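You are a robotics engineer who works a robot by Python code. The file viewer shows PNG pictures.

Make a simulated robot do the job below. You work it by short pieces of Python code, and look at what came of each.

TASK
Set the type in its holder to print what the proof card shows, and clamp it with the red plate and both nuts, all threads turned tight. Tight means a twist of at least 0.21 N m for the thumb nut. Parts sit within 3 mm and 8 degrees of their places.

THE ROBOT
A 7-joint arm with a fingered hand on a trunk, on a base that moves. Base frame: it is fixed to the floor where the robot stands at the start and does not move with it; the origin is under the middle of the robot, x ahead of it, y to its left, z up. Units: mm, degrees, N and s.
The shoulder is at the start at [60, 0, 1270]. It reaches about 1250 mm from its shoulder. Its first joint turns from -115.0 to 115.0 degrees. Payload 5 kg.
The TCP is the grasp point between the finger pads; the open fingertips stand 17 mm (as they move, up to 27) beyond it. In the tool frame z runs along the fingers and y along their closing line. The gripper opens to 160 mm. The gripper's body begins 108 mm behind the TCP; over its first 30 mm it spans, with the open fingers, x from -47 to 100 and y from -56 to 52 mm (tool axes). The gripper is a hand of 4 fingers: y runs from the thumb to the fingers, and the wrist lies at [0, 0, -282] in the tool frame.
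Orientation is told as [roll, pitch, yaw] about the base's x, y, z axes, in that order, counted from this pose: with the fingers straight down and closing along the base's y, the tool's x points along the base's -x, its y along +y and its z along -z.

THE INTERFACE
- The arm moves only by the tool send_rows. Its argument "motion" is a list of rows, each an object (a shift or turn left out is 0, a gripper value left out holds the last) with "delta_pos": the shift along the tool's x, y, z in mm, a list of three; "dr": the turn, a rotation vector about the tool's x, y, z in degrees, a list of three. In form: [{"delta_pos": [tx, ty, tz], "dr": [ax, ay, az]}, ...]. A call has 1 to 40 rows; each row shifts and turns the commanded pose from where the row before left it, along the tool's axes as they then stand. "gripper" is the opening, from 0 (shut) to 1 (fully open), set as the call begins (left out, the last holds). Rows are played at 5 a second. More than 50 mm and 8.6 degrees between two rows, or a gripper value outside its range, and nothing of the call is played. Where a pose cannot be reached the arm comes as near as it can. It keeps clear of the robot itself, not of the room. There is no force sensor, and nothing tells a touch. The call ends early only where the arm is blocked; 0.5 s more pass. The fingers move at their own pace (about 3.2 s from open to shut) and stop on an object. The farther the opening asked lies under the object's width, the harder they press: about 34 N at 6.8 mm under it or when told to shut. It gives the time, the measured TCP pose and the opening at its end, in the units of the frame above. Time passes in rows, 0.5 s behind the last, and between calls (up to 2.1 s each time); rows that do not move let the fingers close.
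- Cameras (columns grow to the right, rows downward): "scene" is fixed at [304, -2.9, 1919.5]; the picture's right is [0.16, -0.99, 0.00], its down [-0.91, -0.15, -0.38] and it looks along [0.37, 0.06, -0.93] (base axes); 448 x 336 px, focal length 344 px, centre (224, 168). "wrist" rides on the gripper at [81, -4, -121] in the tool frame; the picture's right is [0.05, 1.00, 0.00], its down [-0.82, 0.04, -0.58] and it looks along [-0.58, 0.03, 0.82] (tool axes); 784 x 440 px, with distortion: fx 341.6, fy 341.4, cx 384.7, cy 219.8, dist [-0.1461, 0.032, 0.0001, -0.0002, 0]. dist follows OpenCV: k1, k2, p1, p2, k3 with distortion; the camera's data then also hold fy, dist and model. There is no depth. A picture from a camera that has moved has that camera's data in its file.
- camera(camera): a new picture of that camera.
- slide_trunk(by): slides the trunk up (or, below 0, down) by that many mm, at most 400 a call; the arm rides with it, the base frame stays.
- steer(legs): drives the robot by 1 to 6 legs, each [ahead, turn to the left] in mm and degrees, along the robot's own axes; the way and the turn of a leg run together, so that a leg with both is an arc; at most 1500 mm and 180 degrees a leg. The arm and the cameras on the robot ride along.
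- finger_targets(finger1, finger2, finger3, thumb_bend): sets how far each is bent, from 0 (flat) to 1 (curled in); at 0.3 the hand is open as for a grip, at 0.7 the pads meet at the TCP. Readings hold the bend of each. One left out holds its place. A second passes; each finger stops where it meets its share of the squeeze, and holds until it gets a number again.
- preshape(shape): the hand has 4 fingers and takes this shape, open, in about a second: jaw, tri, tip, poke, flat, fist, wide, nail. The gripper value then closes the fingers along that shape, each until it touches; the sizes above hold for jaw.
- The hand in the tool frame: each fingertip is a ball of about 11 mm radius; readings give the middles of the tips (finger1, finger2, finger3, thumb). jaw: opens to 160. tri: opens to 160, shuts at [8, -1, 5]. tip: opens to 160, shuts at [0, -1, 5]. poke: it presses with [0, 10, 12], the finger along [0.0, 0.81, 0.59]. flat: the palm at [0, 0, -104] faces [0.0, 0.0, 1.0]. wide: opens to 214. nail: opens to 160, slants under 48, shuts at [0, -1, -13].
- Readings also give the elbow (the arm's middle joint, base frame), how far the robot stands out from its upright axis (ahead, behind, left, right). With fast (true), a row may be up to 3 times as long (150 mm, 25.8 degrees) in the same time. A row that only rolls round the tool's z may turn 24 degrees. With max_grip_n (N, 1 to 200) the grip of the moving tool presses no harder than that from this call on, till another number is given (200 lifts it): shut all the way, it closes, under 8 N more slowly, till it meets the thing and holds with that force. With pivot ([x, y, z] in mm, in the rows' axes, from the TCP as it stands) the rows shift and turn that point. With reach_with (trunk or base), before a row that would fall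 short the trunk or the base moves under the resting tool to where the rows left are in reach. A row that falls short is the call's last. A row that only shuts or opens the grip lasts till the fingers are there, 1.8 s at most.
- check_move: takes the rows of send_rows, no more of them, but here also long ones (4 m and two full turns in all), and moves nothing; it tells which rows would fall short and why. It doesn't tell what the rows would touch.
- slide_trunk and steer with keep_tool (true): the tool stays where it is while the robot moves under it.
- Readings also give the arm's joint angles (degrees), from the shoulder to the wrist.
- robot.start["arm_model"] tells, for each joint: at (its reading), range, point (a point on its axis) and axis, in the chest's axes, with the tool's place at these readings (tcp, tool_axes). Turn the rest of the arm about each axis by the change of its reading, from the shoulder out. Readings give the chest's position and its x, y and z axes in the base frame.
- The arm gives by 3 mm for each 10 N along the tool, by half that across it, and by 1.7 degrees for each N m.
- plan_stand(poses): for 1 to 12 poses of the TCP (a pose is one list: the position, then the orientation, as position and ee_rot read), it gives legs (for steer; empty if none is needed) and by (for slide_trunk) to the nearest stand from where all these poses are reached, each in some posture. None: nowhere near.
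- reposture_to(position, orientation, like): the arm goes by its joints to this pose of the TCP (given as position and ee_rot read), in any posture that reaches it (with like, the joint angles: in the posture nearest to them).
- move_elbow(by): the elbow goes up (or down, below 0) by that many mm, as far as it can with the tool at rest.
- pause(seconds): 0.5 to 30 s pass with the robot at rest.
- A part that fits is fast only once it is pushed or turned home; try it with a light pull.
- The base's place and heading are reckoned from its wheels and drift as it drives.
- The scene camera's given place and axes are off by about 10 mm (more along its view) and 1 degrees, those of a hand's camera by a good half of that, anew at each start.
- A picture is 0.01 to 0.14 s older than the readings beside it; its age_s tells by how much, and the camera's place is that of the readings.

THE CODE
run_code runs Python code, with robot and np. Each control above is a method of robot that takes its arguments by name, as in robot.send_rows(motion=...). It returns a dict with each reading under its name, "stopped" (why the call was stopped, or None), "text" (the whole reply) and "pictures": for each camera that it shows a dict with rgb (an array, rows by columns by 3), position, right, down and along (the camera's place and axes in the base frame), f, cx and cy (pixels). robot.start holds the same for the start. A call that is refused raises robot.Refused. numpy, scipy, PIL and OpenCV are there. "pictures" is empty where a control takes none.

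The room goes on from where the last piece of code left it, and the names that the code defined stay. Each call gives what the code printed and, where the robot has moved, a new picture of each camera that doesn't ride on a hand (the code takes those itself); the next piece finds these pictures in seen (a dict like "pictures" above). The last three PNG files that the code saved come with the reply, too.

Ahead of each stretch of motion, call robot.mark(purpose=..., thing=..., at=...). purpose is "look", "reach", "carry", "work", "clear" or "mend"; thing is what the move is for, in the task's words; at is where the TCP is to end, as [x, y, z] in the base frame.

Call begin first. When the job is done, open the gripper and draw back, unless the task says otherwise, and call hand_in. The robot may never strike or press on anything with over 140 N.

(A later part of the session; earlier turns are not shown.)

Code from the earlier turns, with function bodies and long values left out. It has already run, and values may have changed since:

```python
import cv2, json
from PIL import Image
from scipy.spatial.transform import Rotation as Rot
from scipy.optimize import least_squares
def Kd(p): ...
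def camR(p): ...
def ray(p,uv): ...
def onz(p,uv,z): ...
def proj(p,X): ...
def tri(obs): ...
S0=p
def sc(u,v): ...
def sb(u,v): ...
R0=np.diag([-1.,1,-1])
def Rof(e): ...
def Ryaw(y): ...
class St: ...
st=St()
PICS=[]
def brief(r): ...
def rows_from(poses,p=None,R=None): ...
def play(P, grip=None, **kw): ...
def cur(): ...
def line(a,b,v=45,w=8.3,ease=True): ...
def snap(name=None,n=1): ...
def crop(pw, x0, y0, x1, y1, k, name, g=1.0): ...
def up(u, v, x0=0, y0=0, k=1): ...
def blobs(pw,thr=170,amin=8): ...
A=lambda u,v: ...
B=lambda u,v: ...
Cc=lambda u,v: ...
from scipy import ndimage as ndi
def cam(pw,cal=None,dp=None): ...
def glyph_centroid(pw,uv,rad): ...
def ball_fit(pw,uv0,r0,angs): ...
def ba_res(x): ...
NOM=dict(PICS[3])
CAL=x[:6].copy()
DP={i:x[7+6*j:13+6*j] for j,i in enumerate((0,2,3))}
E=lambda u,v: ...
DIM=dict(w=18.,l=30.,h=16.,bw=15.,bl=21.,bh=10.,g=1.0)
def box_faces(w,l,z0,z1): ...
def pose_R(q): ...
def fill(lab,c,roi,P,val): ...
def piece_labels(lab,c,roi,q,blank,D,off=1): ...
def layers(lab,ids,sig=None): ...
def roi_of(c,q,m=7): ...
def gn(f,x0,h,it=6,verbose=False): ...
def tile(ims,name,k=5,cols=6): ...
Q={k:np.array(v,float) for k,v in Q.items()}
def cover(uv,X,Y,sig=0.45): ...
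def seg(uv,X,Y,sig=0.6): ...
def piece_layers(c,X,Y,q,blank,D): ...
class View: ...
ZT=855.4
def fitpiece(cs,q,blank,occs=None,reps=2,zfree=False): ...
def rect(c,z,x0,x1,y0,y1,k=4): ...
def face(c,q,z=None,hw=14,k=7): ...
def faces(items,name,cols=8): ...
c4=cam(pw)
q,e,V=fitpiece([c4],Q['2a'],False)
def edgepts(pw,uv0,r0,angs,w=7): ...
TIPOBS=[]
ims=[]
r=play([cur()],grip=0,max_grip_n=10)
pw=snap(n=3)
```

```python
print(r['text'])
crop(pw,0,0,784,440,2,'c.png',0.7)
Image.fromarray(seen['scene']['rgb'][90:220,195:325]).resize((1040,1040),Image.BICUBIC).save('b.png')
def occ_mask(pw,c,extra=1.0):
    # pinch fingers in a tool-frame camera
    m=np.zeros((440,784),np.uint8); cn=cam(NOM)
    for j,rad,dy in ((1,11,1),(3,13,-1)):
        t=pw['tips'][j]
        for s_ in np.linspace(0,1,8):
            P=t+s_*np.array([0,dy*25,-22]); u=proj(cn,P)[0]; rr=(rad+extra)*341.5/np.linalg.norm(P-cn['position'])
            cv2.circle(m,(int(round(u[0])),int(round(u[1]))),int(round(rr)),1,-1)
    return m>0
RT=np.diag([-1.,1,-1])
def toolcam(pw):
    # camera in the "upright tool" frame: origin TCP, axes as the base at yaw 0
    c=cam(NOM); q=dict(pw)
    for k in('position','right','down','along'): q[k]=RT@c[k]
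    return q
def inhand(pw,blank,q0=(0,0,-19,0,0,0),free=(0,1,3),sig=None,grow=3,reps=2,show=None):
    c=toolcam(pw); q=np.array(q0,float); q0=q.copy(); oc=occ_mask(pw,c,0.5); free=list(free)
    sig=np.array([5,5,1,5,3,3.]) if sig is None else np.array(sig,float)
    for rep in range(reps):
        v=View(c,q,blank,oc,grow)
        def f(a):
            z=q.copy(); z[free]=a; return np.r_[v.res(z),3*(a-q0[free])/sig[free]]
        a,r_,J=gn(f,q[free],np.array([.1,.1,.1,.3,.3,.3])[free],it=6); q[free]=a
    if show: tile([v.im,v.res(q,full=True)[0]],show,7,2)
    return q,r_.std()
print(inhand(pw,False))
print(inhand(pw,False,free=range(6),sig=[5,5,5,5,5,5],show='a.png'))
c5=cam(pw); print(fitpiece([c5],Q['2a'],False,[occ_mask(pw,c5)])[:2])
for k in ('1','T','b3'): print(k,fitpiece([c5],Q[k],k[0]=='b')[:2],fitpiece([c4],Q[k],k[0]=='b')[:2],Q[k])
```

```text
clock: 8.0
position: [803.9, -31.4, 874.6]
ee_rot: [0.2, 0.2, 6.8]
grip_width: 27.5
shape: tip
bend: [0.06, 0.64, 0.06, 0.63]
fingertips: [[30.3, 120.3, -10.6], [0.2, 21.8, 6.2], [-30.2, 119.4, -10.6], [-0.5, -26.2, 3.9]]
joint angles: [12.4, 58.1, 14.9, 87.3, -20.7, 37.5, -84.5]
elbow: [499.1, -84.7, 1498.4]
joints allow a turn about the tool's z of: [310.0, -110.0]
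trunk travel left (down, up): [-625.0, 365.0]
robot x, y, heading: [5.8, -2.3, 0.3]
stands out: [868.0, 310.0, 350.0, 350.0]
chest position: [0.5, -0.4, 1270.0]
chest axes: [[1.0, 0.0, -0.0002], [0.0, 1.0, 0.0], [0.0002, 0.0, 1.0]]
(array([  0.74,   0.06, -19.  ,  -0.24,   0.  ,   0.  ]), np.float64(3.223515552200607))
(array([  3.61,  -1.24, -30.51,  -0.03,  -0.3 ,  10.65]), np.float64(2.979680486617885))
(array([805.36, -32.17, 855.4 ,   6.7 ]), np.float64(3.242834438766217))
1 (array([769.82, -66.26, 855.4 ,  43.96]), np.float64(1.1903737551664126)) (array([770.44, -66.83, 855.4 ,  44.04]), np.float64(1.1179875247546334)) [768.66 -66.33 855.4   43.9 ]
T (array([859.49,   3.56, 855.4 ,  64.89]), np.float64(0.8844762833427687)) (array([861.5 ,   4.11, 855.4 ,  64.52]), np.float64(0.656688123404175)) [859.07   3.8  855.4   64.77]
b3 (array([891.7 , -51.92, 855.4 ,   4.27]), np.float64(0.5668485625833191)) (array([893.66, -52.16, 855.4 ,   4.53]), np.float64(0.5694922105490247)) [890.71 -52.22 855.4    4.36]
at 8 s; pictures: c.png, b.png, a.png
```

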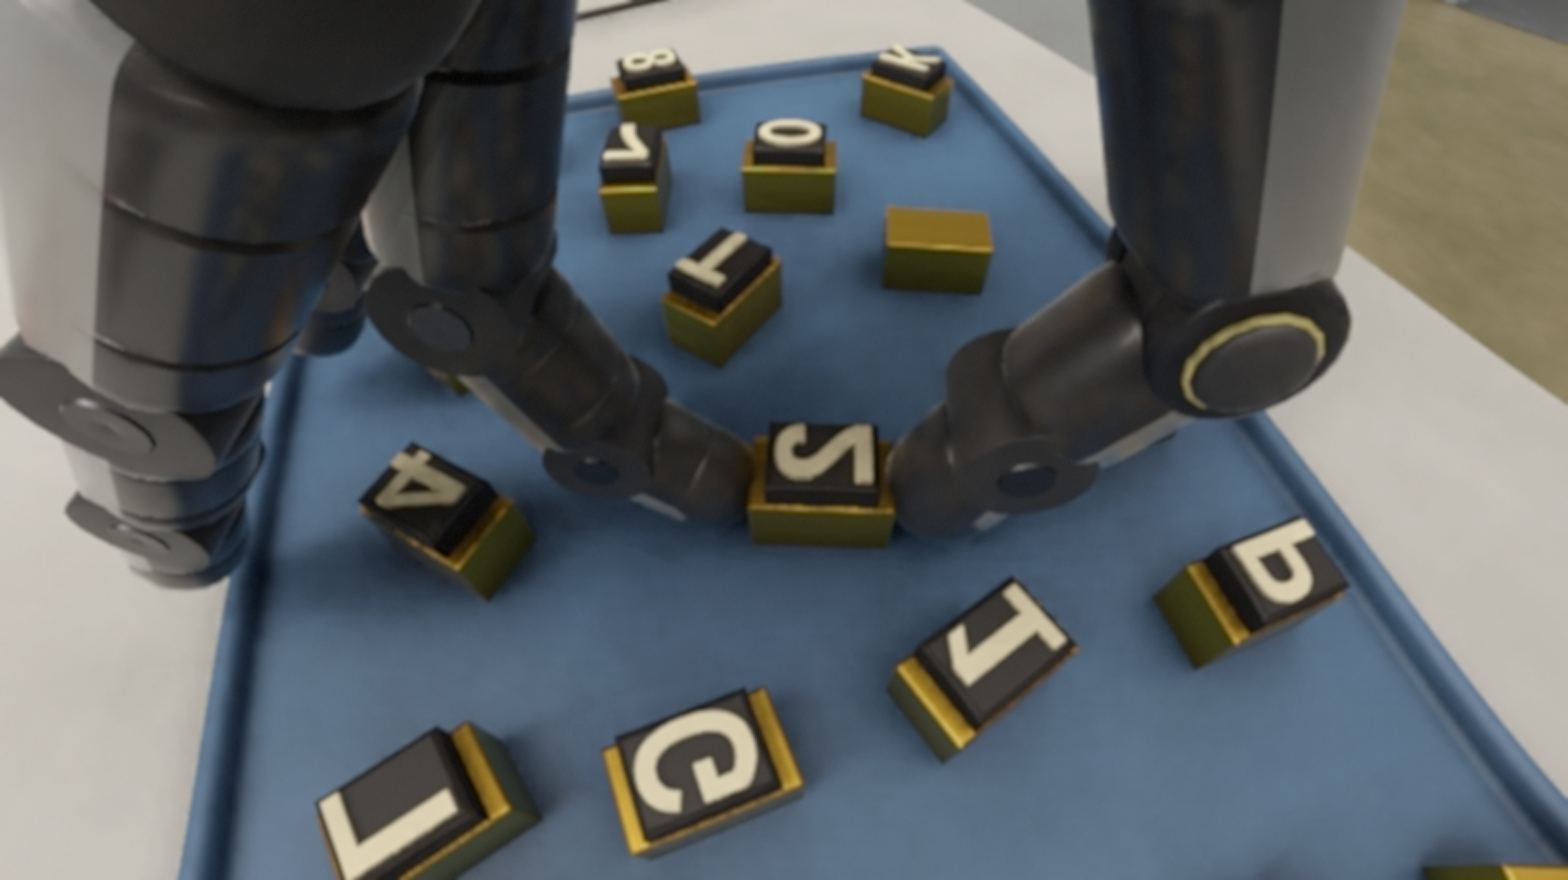

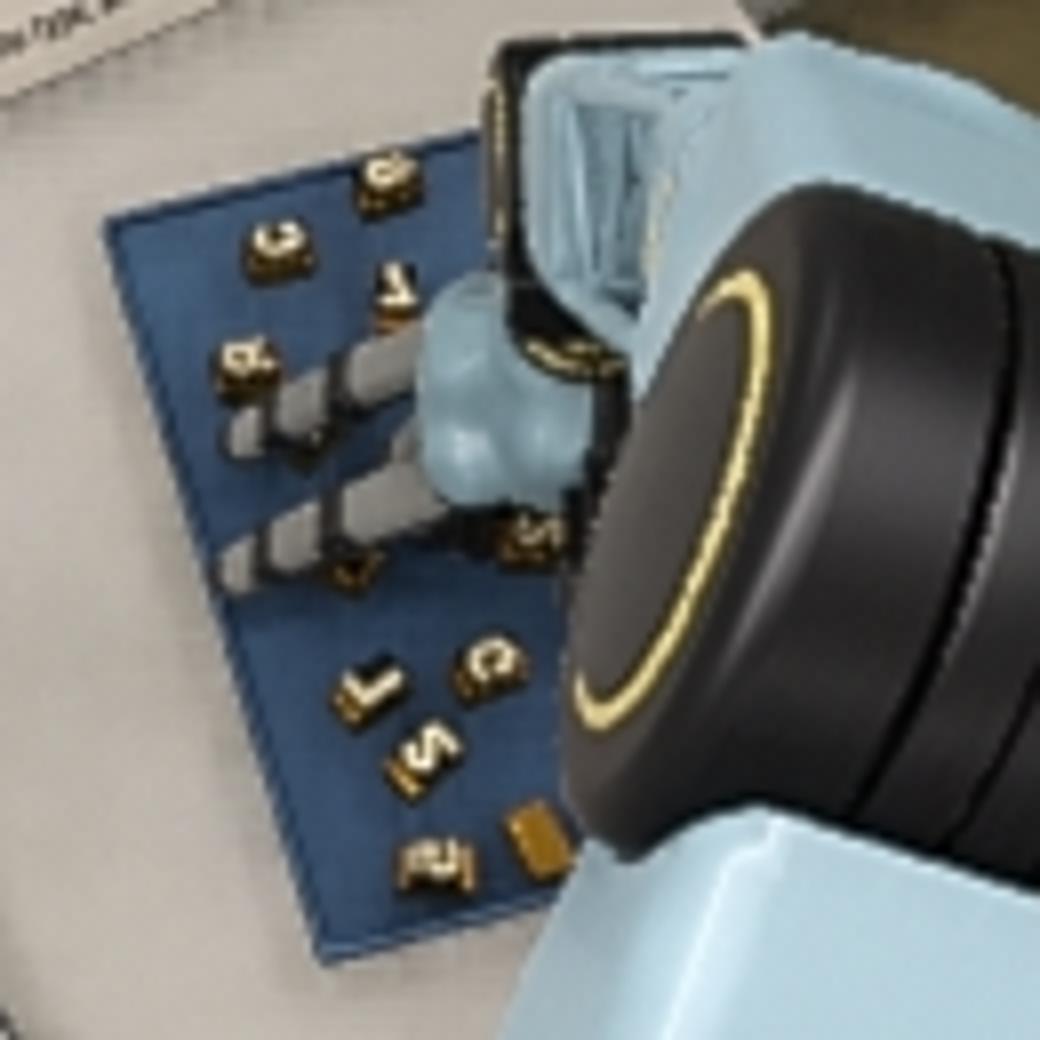

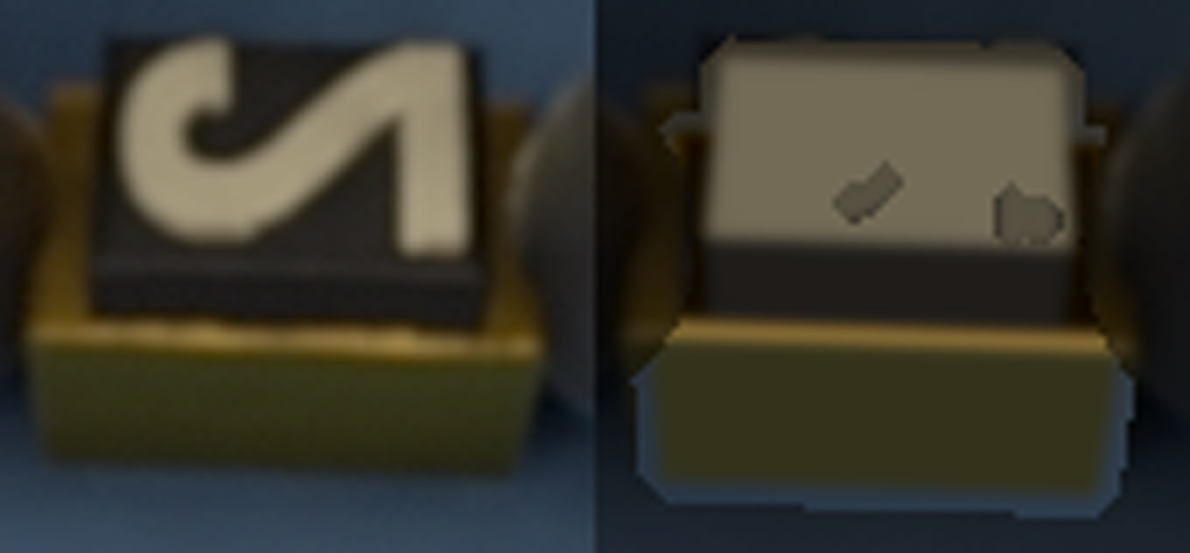

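```python
_old=View.__init__
def _init(s,c,q,blank,occ=None,grow=3):
    s.c=c; s.blank=blank; s.roi=roi=roi_of(c,q); s.im=c['rgb'][roi[1]:roi[3],roi[0]:roi[2]].astype(np.float32)
    s.Y,s.X=[a.astype(np.float32) for a in np.mgrid[roi[1]:roi[3],roi[0]:roi[2]]]
    L=piece_layers(c,s.X,s.Y,q,blank,DIM); sil=L[0]<.5
    m=ndi.binary_dilation(sil,iterations=grow) if grow>0 else ndi.binary_erosion(sil,iterations=-grow)
    if not blank:
        mn=np.minimum(s.im[...,0],1.4*s.im[...,2]); reg=ndi.binary_dilation(L[14]>.5,iterations=3); th=0.5*np.percentile(mn[L[14]>.5],97)
        m&=~ndi.binary_dilation((mn>th)&reg,iterations=2)
    if occ is not None: m&=~occ[roi[1]:roi[3],roi[0]:roi[2]]
    s.m=m; s.xx=((s.X-s.X.mean())/s.X.std())[m]; s.yy=((s.Y-s.Y.mean())/s.Y.std())[m]
View.__init__=_init
print(inhand(pw,False))
print(inhand(pw,False,free=range(6),sig=[5,5,5,5,5,5],show='a.png'))
print(fitpiece([c5],Q['2a'],False,[occ_mask(pw,c5)])[:2])
SC={'8':(487,228),'K':(760,228),'C':(347,312),'7':(496,372),'O':(637,358),'b3':(765,458),'T':(590,518),'F':(890,607),'4':(428,697),'2a':(677,675),'P':(945,748),'1':(764,782),'G':(612,834),'L':(464,866),'2b':(532,945),'5':(545,1080),'b2':(676,1045),'D':(780,1000),'3':(922,952),'b1':(1059,943)}
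S0=dict(S0); S0['tp']=S0['position']
def sres(a):
    c=cam(S0,a); return np.r_[np.concatenate([(proj(c,Q[k][:3]+[0,0,11 if k[0]=='b' else 15])[0]-sb(*uv))/.4 for k,uv in SC.items()]),a[:3]/[8,8,15],a[3:]/1]
sol=least_squares(sres,np.zeros(6)); print(sol.x,sol.fun[:-6].std()); SCAM=cam(S0,sol.x)
for n,uv,z in [('r1 fl',(328,1008),863),('r1 fr',(790,780),863),('r1 nr',(826,860),863),('r1 nl',(365,1095),863),('r2 fl',(382,1140),863),('r2 fr',(848,905),863),('r2 nr',(888,988),863),('r2 nl',(420,1228),863),('studL',(305,1157),860),('studR',(905,853),860),('holeL',(223,686),868),('holeR',(784,406),868),('nut1',(388,330),866),('nut2',(578,137),866)]:
    print(n,onz(SCAM,sc(*uv),z)[0])
for k,uv in(('R',(310,458)),('E',(392,538))): print(k,onz(SCAM,sb(*uv),ZT+15))
# joints of the pinch fingers in the tool frame
cn=cam(NOM)
for n,uv,xx in [('f dist',(597,470),11),('f mid',(438,325),12),('t dist',(1027,480),12),('t mid',(1254,367),14),('f nail a',(635,497),4),('f nail b',(685,518),4),('t nail a',(975,525),4),('t nail b',(1005,512),4)]:
    v=ray(cn,up(*uv,0,0,2))[0]; print(n,cn['position']+v*(xx-cn['position'][0])/v[0])
```

```text
(array([  0.6 ,  -0.7 , -19.  ,  -0.14,   0.  ,   0.  ]), np.float64(0.7254821137891166))
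(array([  0.5 ,  -0.56, -19.7 ,   0.09,   0.37,   1.37]), np.float64(0.7330937840800466))
(array([805.04, -30.73, 855.4 ,   6.6 ]), np.float64(0.731037601687694))
[ 0.13 -0.9  -2.81  0.87 -0.9   0.24] 0.5611820354577727
r1 fl [464.88 398.94 863.  ]
r1 fr [583.56 242.3  863.  ]
r1 nr [553.83 220.68 863.  ]
r1 nl [434.89 375.   863.  ]
r2 fl [419.54 363.66 863.  ]
r2 fr [537.53 208.06 863.  ]
r2 nr [507.99 185.45 863.  ]
r2 nl [390.39 340.12 863.  ]
studL [408.88 392.   860.  ]
studR [562.41 190.91 860.  ]
holeL [583.6 477.9 868. ]
holeR [741.57 281.13 868.  ]
nut1 [750.23 458.19 866.  ]
nut2 [855.26 401.88 866.  ]
R [[865.32 103.17 870.4 ]]
E [[839.08  70.27 870.4 ]]
f dist [ 11.    41.25 -13.71]
f mid [ 12.    55.31 -52.62]
t dist [ 12.   -37.18 -16.75]
t mid [ 14.   -60.9  -51.34]
f nail a [ 4.   39.61  7.99]
f nail b [ 4.   29.8  16.63]
t nail a [  4.   -35.47  15.37]
t nail b [  4.   -40.72   9.12]
at 8 s; pictures: a.png
```

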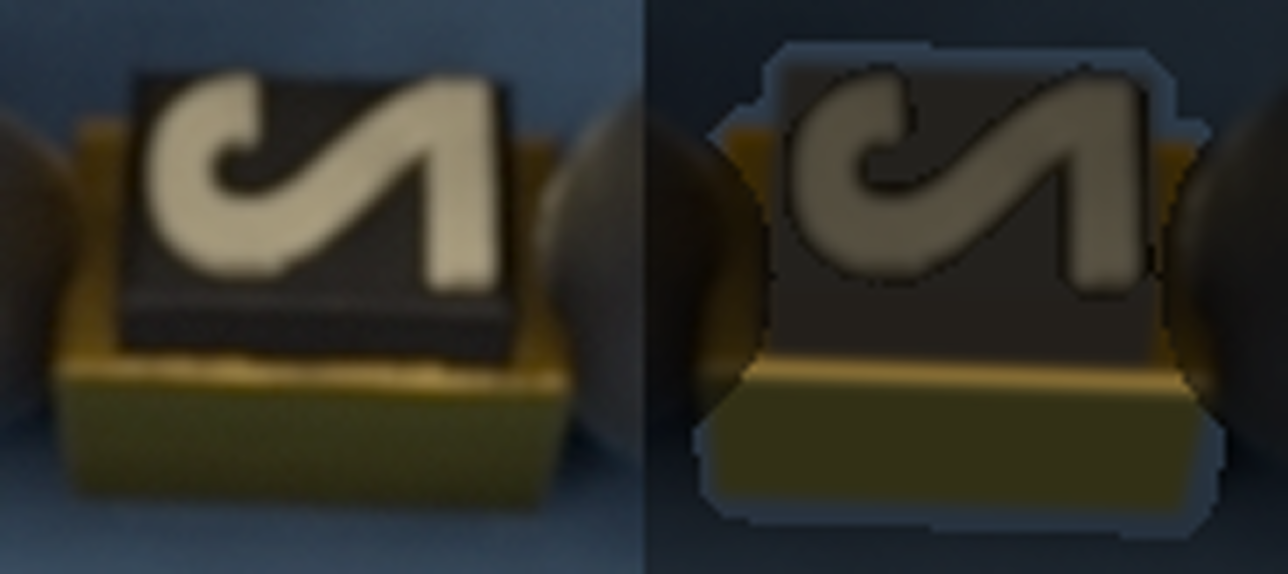

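```python
st.tilt=0.
def Rq(yaw,tilt=0.): return Rot.from_euler('z',yaw,degrees=True).as_matrix()@Rot.from_euler('x',tilt,degrees=True).as_matrix()@R0
def cur(): return np.r_[st.p,st.yaw,st.tilt]
def play(P,grip=None,quiet=False,**kw):
    poses=[(np.array(a[:3],float),Rq(a[3],a[4])) for a in P]
    rows=rows_from(poses)
    if grip is not None: kw['gripper']=float(grip)
    r=robot.send_rows(motion=rows,**kw)
    st.p,st.R=poses[-1]; st.yaw=float(P[-1][3]); st.tilt=float(P[-1][4]); st.last=r
    if not quiet: brief(r)
    if r['stopped']: print(r['text']); raise RuntimeError('stopped')
    return r
def arc(a,b,lift=25,drop=0,k=40,v=46,w=8.3,v0=14,v1=14,k2=None):
    a=np.array(a,float); b=np.array(b,float); ez=np.array([0,0,1.]); k2=k if k2 is None else k2
    A_=a[:3]+lift*ez; B_=b[:3]+drop*ez; t=np.linspace(0,1,400)[:,None]
    Bz=(1-t)**3*A_+3*(1-t)**2*t*(A_+k*ez)+3*(1-t)*t*t*(B_+k2*ez)+t**3*B_
    sm=3*t*t-2*t**3; ang=a[3:]+(b[3:]-a[3:])*(0.5*sm+0.5*t)
    parts=[np.c_[Bz,ang]]
    if lift>0: parts=[np.linspace(a,parts[0][0],40)[:-1]]+parts
    if drop>0: parts+=[np.linspace(parts[-1][-1],b,40)[1:]]
    D=np.vstack(parts); ds=np.linalg.norm(np.diff(D[:,:3],axis=0),axis=1); da=np.linalg.norm(np.diff(D[:,3:],axis=0),axis=1)
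    s_=np.cumsum(ds)-ds/2; L=ds.sum()
    vv=np.minimum(v,np.minimum(np.sqrt(v0**2*.5+24*s_),np.sqrt(v1**2*.5+20*(L-s_))))
    T=np.r_[0,np.cumsum(np.maximum(ds/vv,da/w))]; n=int(np.ceil(T[-1])); tt=np.arange(1,n+1)*T[-1]/n
    return [np.array([np.interp(x_,T,D[:,j]) for j in range(5)]) for x_ in tt]
IH={'2a':inhand(pw,False)[0]}
P=arc(cur(),[561,241.5,928,-52.8,0],lift=30,k=55,k2=45)
print(len(P)); print(np.array(P))
print(robot.check_move(motion=rows_from([(a[:3],Rq(a[3],a[4])) for a in P]))['text'])
robot.mark(purpose='carry',thing='type 2',at=[561,241.5,880])
r=play(P); print(r['fingertips'])
pw=snap(n=3); crop(pw,0,0,784,440,2,'c.png',0.7)
print(inhand(pw,False,grow=-1,show='a.png'))
```

```text
12
[[803.6  -32.   889.8    6.5    0.  ]
 [800.41 -28.41 915.1    4.1    0.  ]
 [778.26  -3.43 932.44  -2.54   0.  ]
 [749.45  29.04 942.82  -9.18   0.  ]
 [720.09  62.14 949.18 -15.41   0.  ]
 [690.54  95.46 953.04 -21.47   0.  ]
 [660.9  128.88 954.86 -27.52   0.  ]
 [631.23 162.32 954.58 -33.67   0.  ]
 [603.23 193.89 951.79 -39.77   0.  ]
 [581.45 218.44 946.61 -45.01   0.  ]
 [566.6  235.19 938.79 -49.43   0.  ]
 [561.   241.5  928.   -52.8    0.  ]]
every row is in reach
fingertips at the last pose, as now bent (base frame): [[639.0, 339.0, 940.0], [579.0, 256.0, 923.0], [676.0, 291.0, 940.0], [541.0, 226.0, 925.0]]
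t 10.9 pos [562.6, 242.4, 929.8] rot [0.1, -0.1, -52.8] w 27.1 stop None | cmd [561.  241.5 928. ] -52.8 | j [-26.1, 39.8, -0.4, 119.2, 0.6, 20.8, -11.9]
[[29.6, 95.3, 4.7], [0.2, 21.8, 6.2], [-30.6, 94.9, 4.7], [-0.5, -26.2, 3.9]]
pic 6
(array([  0.54,  -0.08, -19.  ,   0.29,   0.  ,   0.  ]), np.float64(0.9613060656095135))
at 11 s; pictures: scene, c.png, a.png
```

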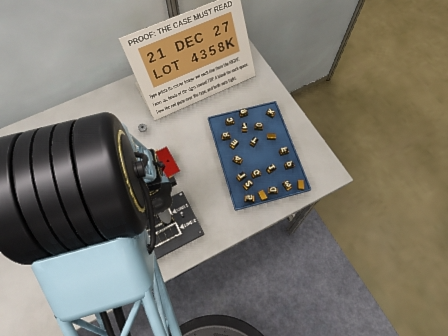

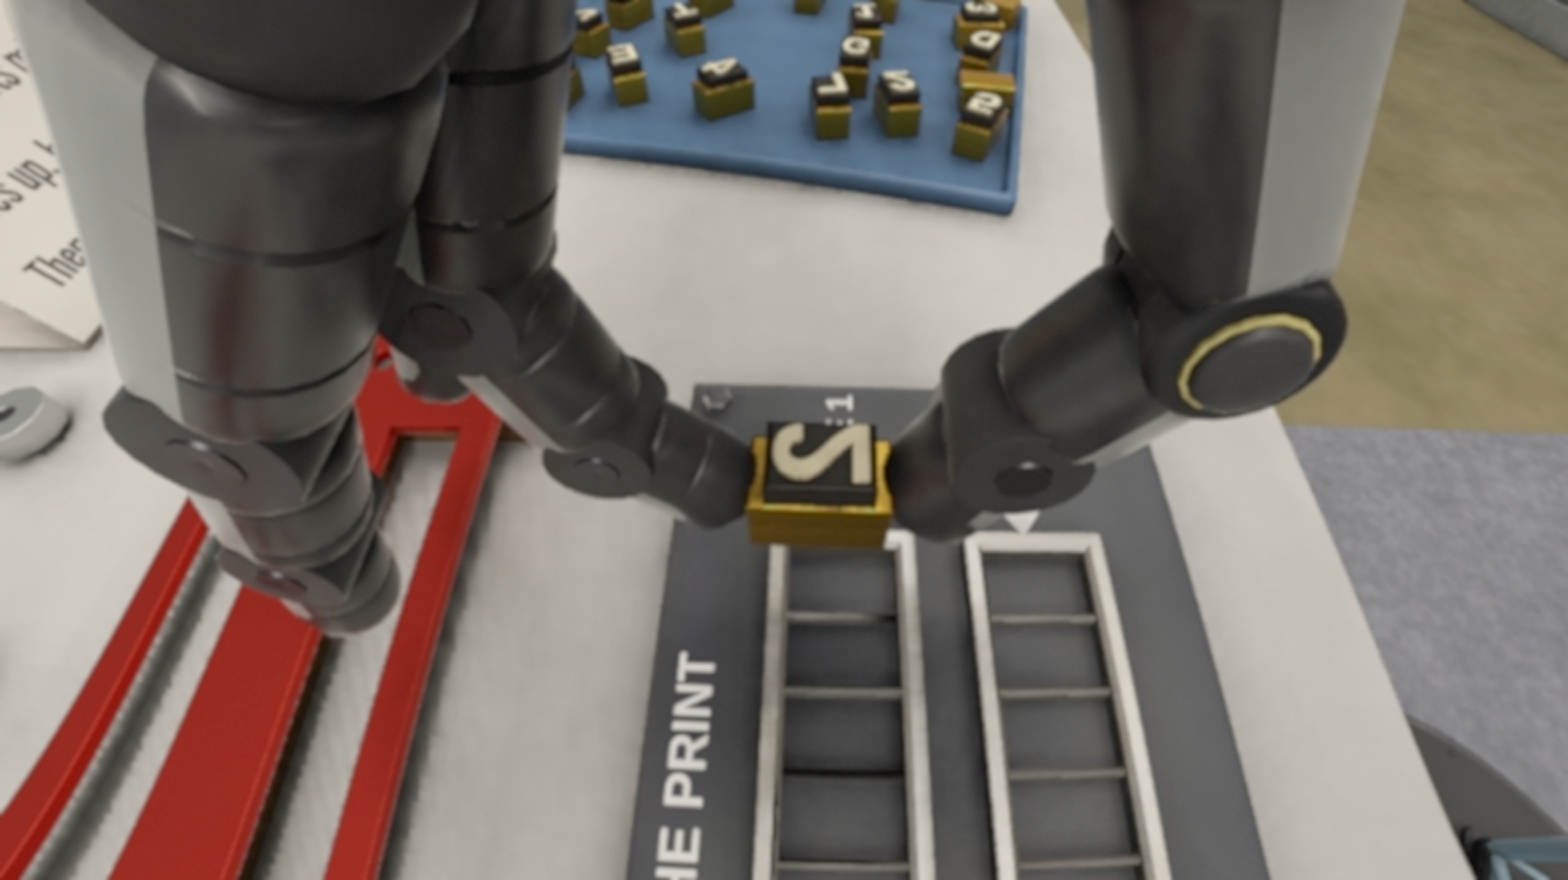

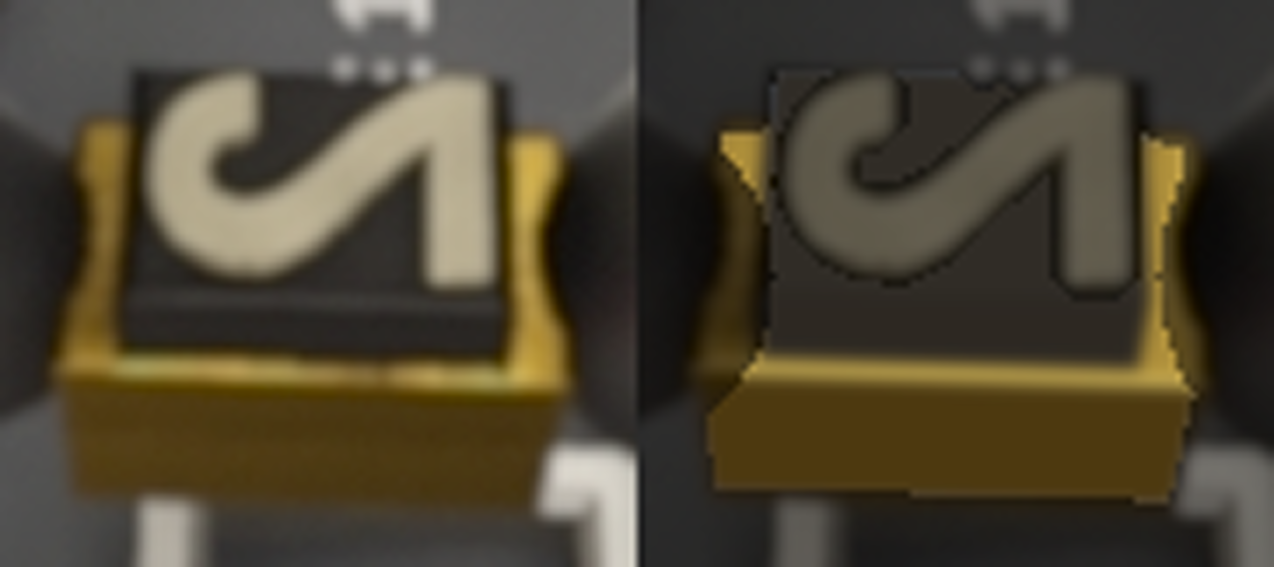

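```python
print(r['text'])
crop(pw,350,240,620,440,7,'a.png',0.7)
c6=cam(pw)
Image.fromarray(rect(c6,864,440,700,120,420,5)).save('b.png')
for k in ('4','L','2b','5','T','7'): print(k,fitpiece([c6],Q[k],k[0]=='b')[:2],Q[k])
```

```text
clock: 10.9
position: [562.6, 242.4, 929.8]
ee_rot: [0.1, -0.1, -52.8]
grip_width: 27.1
shape: tip
bend: [0.26, 0.64, 0.26, 0.63]
fingertips: [[29.6, 95.3, 4.7], [0.2, 21.8, 6.2], [-30.6, 94.9, 4.7], [-0.5, -26.2, 3.9]]
joint angles: [-26.1, 39.8, -0.4, 119.2, 0.6, 20.8, -11.9]
elbow: [378.9, 155.1, 1623.1]
joints allow a turn about the tool's z of: [240.0, -220.0]
trunk travel left (down, up): [-625.0, 365.0]
robot x, y, heading: [5.8, -2.3, 0.3]
stands out: [674.0, 310.0, 350.0, 350.0]
chest position: [0.2, -0.2, 1270.1]
chest axes: [[1.0, 0.0, 0.0], [0.0, 1.0, -0.0002], [0.0, 0.0002, 1.0]]
4 (array([777.99,  52.67, 855.4 , 155.37]), np.float64(0.9164699224627987)) [782.09  49.09 855.4  163.39]
L (array([721.49,  31.76, 855.4 , 225.25]), np.float64(1.4305780529006877)) [725.2   27.32 855.4  226.4 ]
2b (array([695.9 ,   6.5 , 855.4 ,  48.01]), np.float64(0.6586393412335629)) [699.2    1.62 855.4   50.78]
5 (array([651.35,  -2.64, 855.4 ,  12.3 ]), np.float64(1.3266199032301507)) [653.34  -8.19 855.4    9.71]
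T (array([852.9 ,   9.25, 855.4 ,  63.5 ]), np.float64(1.2372695239990699)) [859.07   3.8  855.4   64.77]
7 (array([904.49,  49.87, 855.4 , 111.78]), np.float64(1.561901691134366)) [909.34  44.38 855.4   99.21]
at 11 s; pictures: a.png, b.png
```

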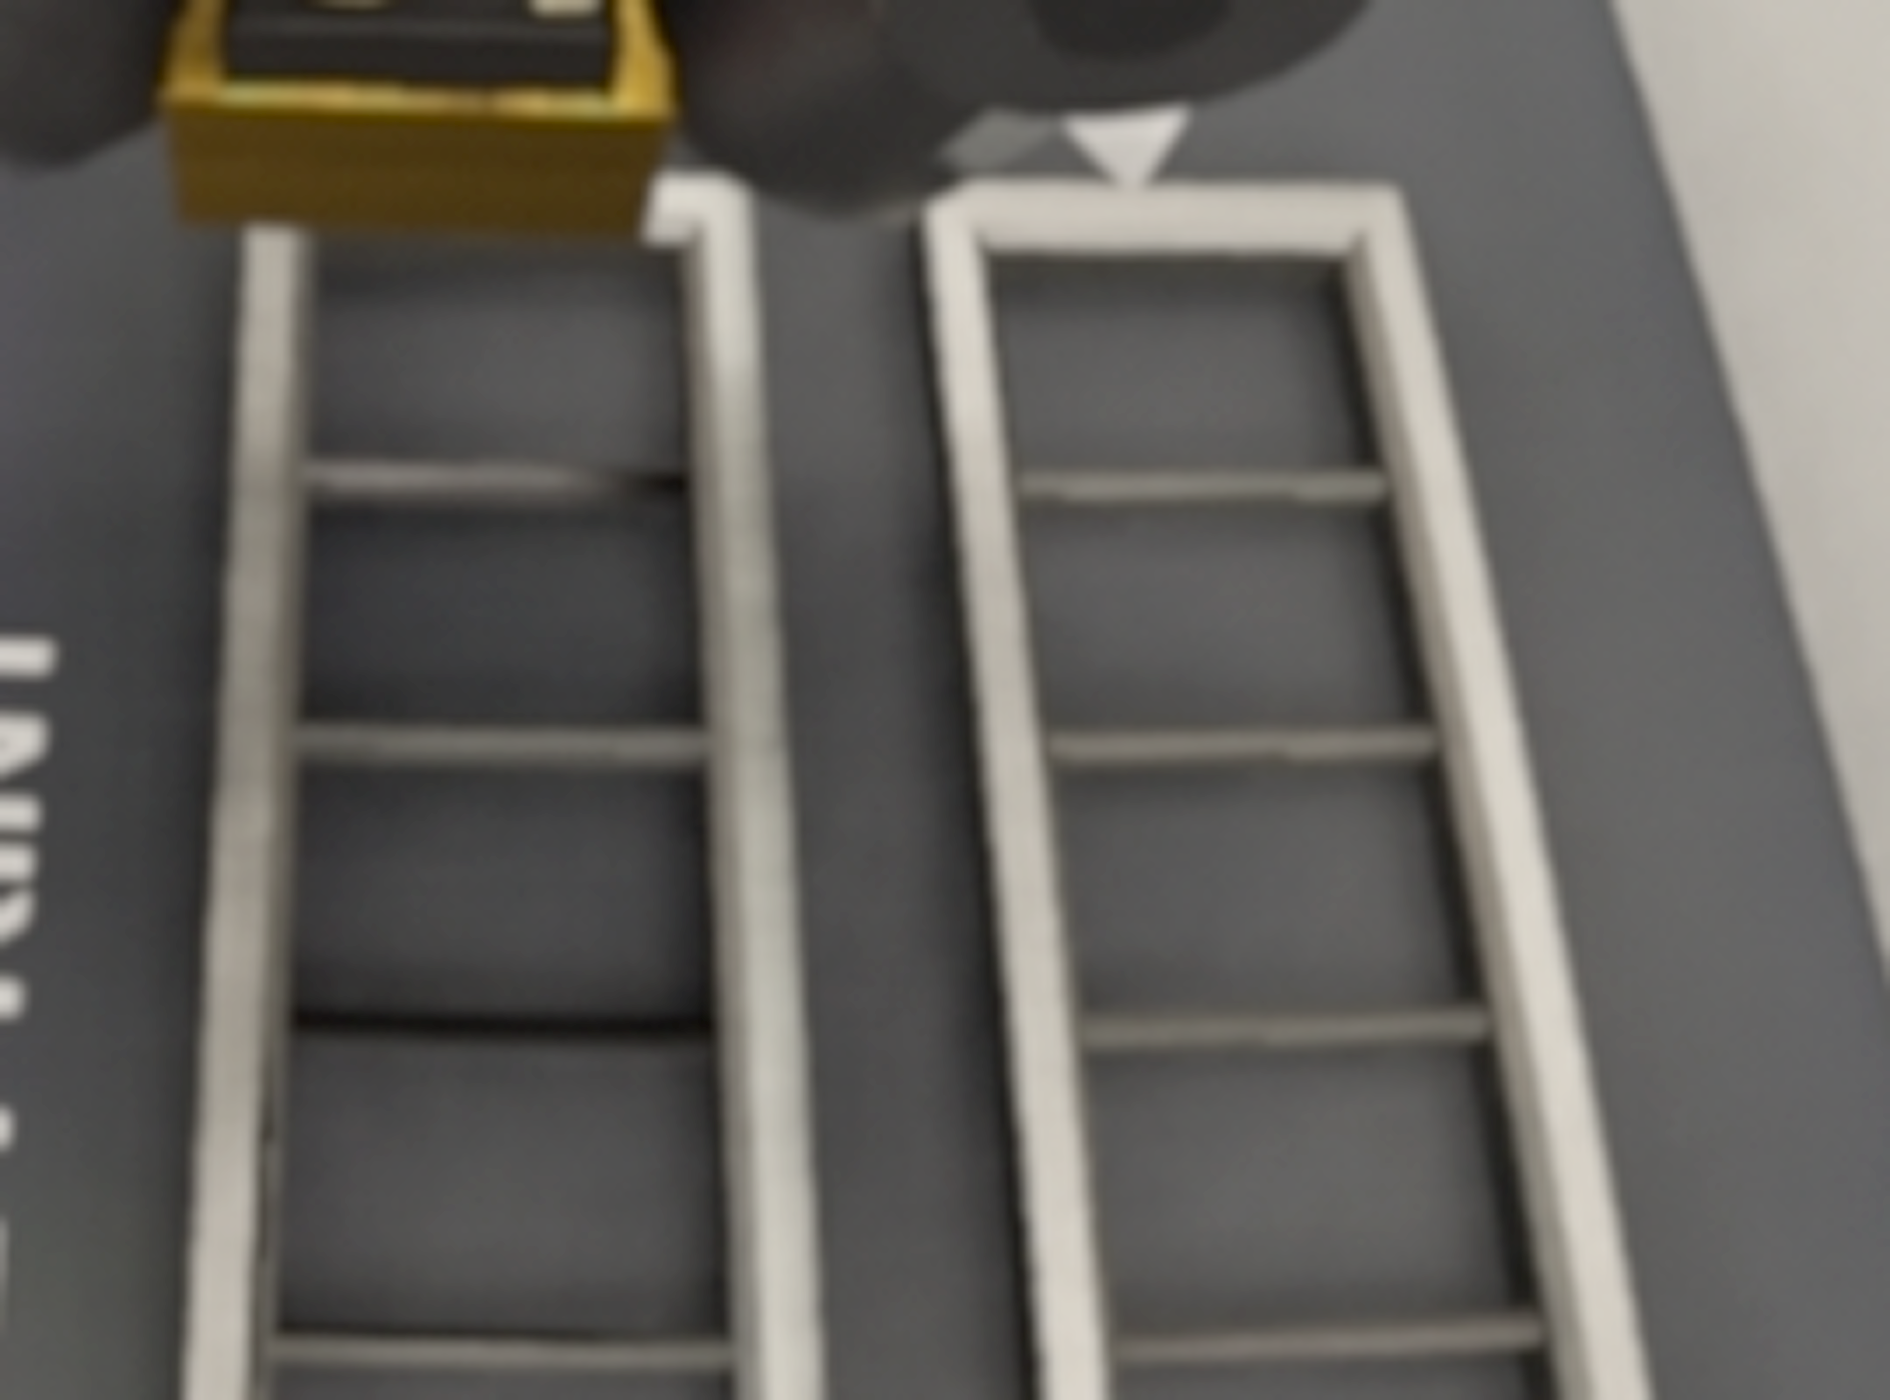

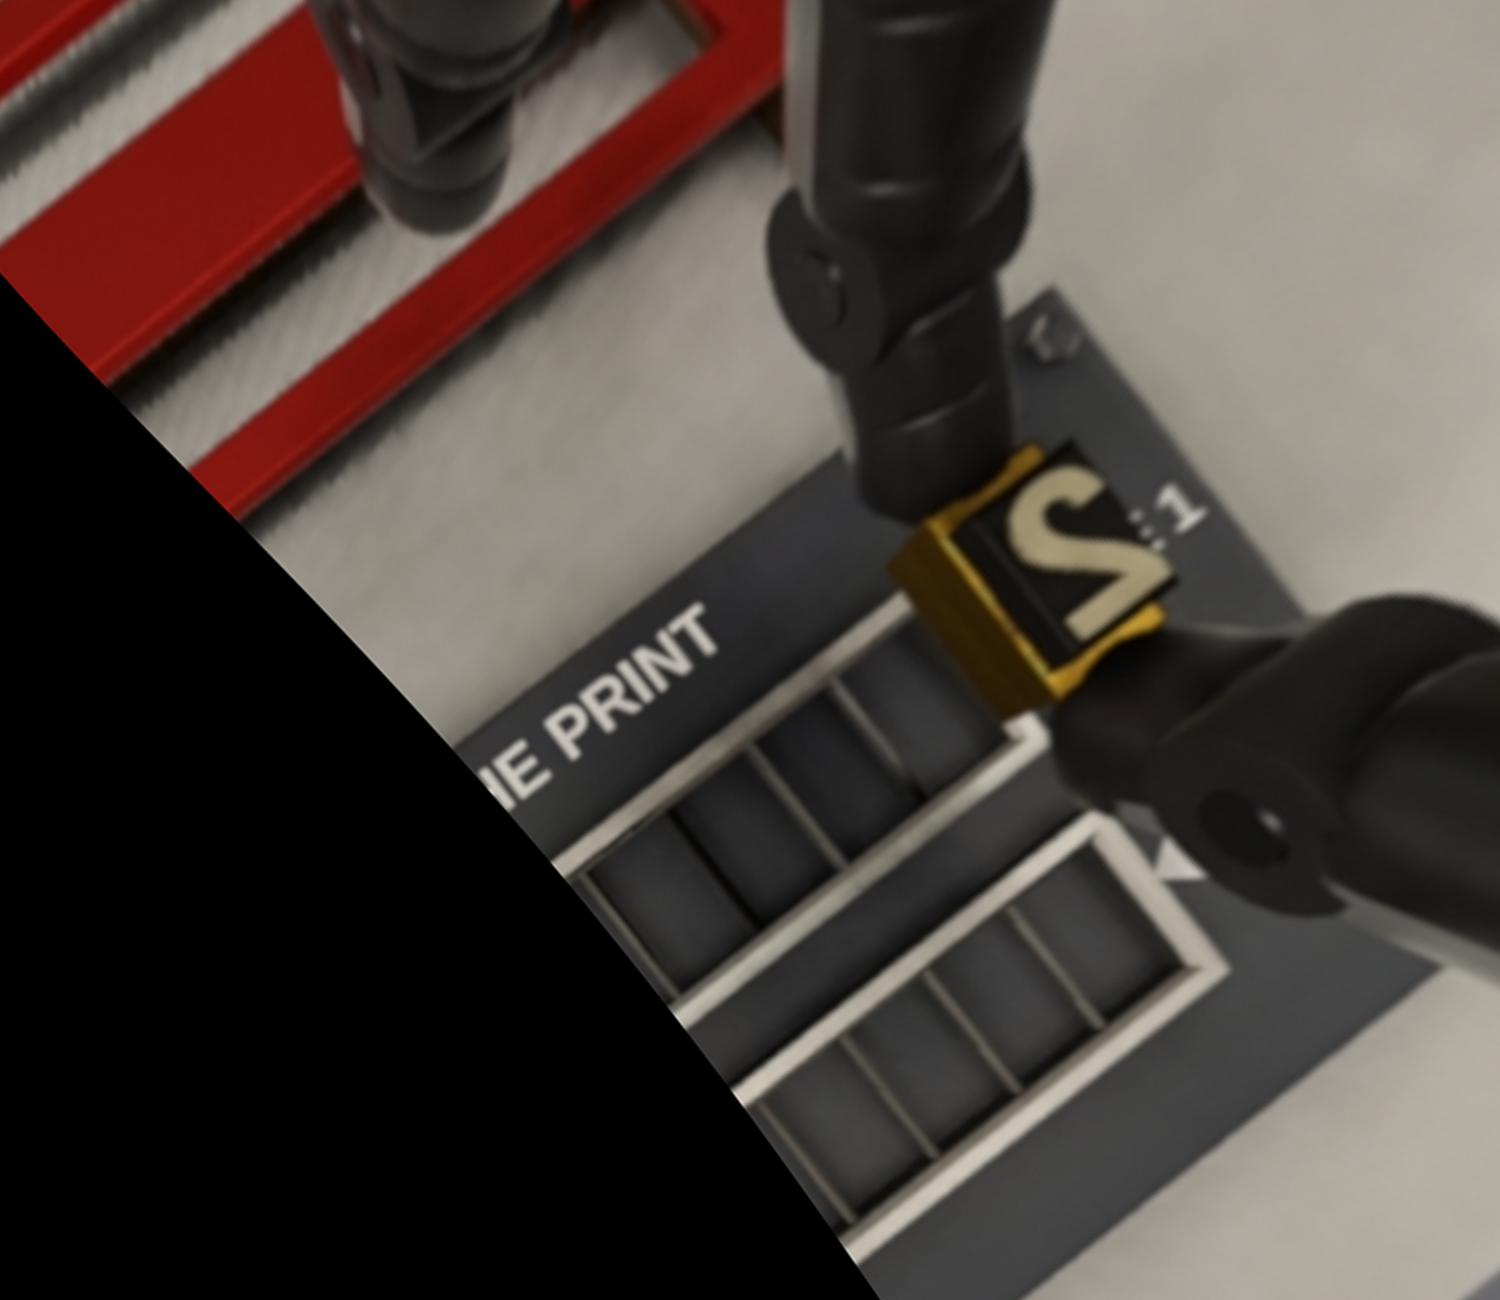

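```python
def gcent(pw,c,q,use_occ=True):
    # centroid of the sign, taken on the rectified face and given back as a pixel
    z=DIM['h']+DIM['bh']+0.6; k=3
    v,u=np.mgrid[-13:13.01:1/k,-11:11.01:1/k]
    Pw=np.c_[u.ravel(),v.ravel(),np.full(u.size,z)]@pose_R(q).T+q[:3]
    uv=proj(c,Pw).reshape(*u.shape,2).astype(np.float32)
    if uv[...,0].min()<0 or uv[...,0].max()>783 or uv[...,1].min()<0 or uv[...,1].max()>439: return None
    im=cv2.remap(pw['rgb'].astype(np.float32),uv[...,0],uv[...,1],cv2.INTER_LINEAR)
    mn=np.minimum(im[...,0],1.25*im[...,2]); hi=np.percentile(mn,95)
    m=mn>0.62*hi; n,l,stt,cc=cv2.connectedComponentsWithStats(m.astype(np.uint8))
    if n<2: return None
    i=1+np.argmax(stt[1:,4]); mm=ndi.binary_dilation(l==i,iterations=3)
    wt=np.clip((mn-0.42*hi)/(0.35*hi),0,1)*mm
    cu,cv_=(wt*u).sum()/wt.sum(),(wt*v).sum()/wt.sum()
    return proj(c,np.array([cu,cv_,z])@pose_R(q).T+q[:3])[0],np.array([cu,cv_]),wt.sum()/k/k
Q['E']=np.array([839,70,ZT,60.]); Q['R']=np.array([865,103,ZT,20.])
vis={0:['K','O','F','2a','P','1','G','D','3'],2:['C','K','7','O','T','F','2a','P','1','G','L','2b','5','D','3'],3:['C','K','7','O','T','2a','P','1','G','L','4'],4:['K','7','O','T','2a','P','1','G','4'],5:['7','O','T','P','1','G','4'],6:['4','L','2b','5','G','D','T','7']}
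OBS=[]
for i in vis:
    c=cam(PICS[i],CAL,DP.get(i))
    if i==6: c=cam(PICS[i],CAL,np.array([0,0,3.7,0,0,0]))
    for k in vis[i]:
        g=gcent(PICS[i],c,Q[k])
        if g is not None: OBS.append((i,k,g[0])); print(i,k,g[1],round(g[2]),end=' | ')
    print()
crop(PICS[6],270,0,530,110,7,'a.png',0.7)
crop(PICS[2],0,320,160,440,8,'b.png',0.7)
```

```text
0 K [ 2.3 -0.5] 245 | 0 O [-0.53 -0.02] 320 | 0 F [1.72 1.32] 242 | 0 2a [-0.82  0.  ] 252 | 0 P [1.04 2.33] 245 | 0 1 [ 0.46 -0.39] 186 | 0 G [0.73 1.  ] 263 | 0 D [ 0.5  -0.16] 254 | 0 3 [-0.87 -0.32] 225 | 
2 C [ 2.04 -0.03] 216 | 2 K [ 2.09 -0.03] 239 | 2 7 [0.3  1.79] 166 | 2 O [-0.4   0.17] 251 | 2 T [0.43 2.5 ] 154 | 2 F [2.08 1.28] 191 | 2 2a [-0.36 -0.29] 189 | 2 P [1.48 2.29] 191 | 2 1 [ 0.71 -0.94] 149 | 2 G [0.69 0.44] 184 | 2 L [ 2.34 -2.63] 134 | 2 2b [ 0.13 -0.33] 176 | 2 5 [0.4  0.34] 181 | 2 D [0.4  0.36] 187 | 2 3 [-0.43 -0.32] 172 | 
3 C [1.4  0.17] 176 | 3 K [ 1.59 -0.15] 212 | 3 7 [0.1  1.46] 142 | 3 O [ 0.34 -0.07] 197 | 3 T [0.46 1.53] 127 | 3 2a [ 0.12 -1.17] 162 | 3 P [1.73 1.25] 166 | 3 1 [ 0.71 -1.52] 131 | 3 G [ 0.47 -0.12] 160 | 3 L [ 2.49 -2.56] 121 | 3 4 [-0.83 -0.98] 153 | 
4 K [-0.46 -1.58] 217 | 4 7 [ 0.05 -0.7 ] 132 | 4 O [ 2.68 -0.  ] 188 | 4 T [1.56 0.08] 121 | 4 2a [ 2.08 -0.97] 154 | 4 P [3.3  0.23] 159 | 4 1 [ 1.93 -2.87] 125 | 4 4 [-2.31 -1.76] 147 | 
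5 7 [-0.62  2.07] 130 | 5 O [-0.22 -0.15] 187 | 5 T [0.47 1.16] 119 | 5 P [3.06 1.55] 153 | 5 1 [ 1.85 -2.16] 120 | 5 G [ 1.69 -0.74] 144 | 5 4 [-2.02 -3.99] 186 | 
6 4 [-3.11  1.45] 227 | 6 L [ 3.05 -0.91] 167 | 6 2b [-1.41 -2.01] 250 | 6 5 [ 0.5  -1.43] 246 | 6 G [-0.08 -0.82] 260 | 6 D [0.93 0.24] 273 | 6 7 [-2.92  2.58] 182 |
at 11 s; pictures: a.png, b.png
```

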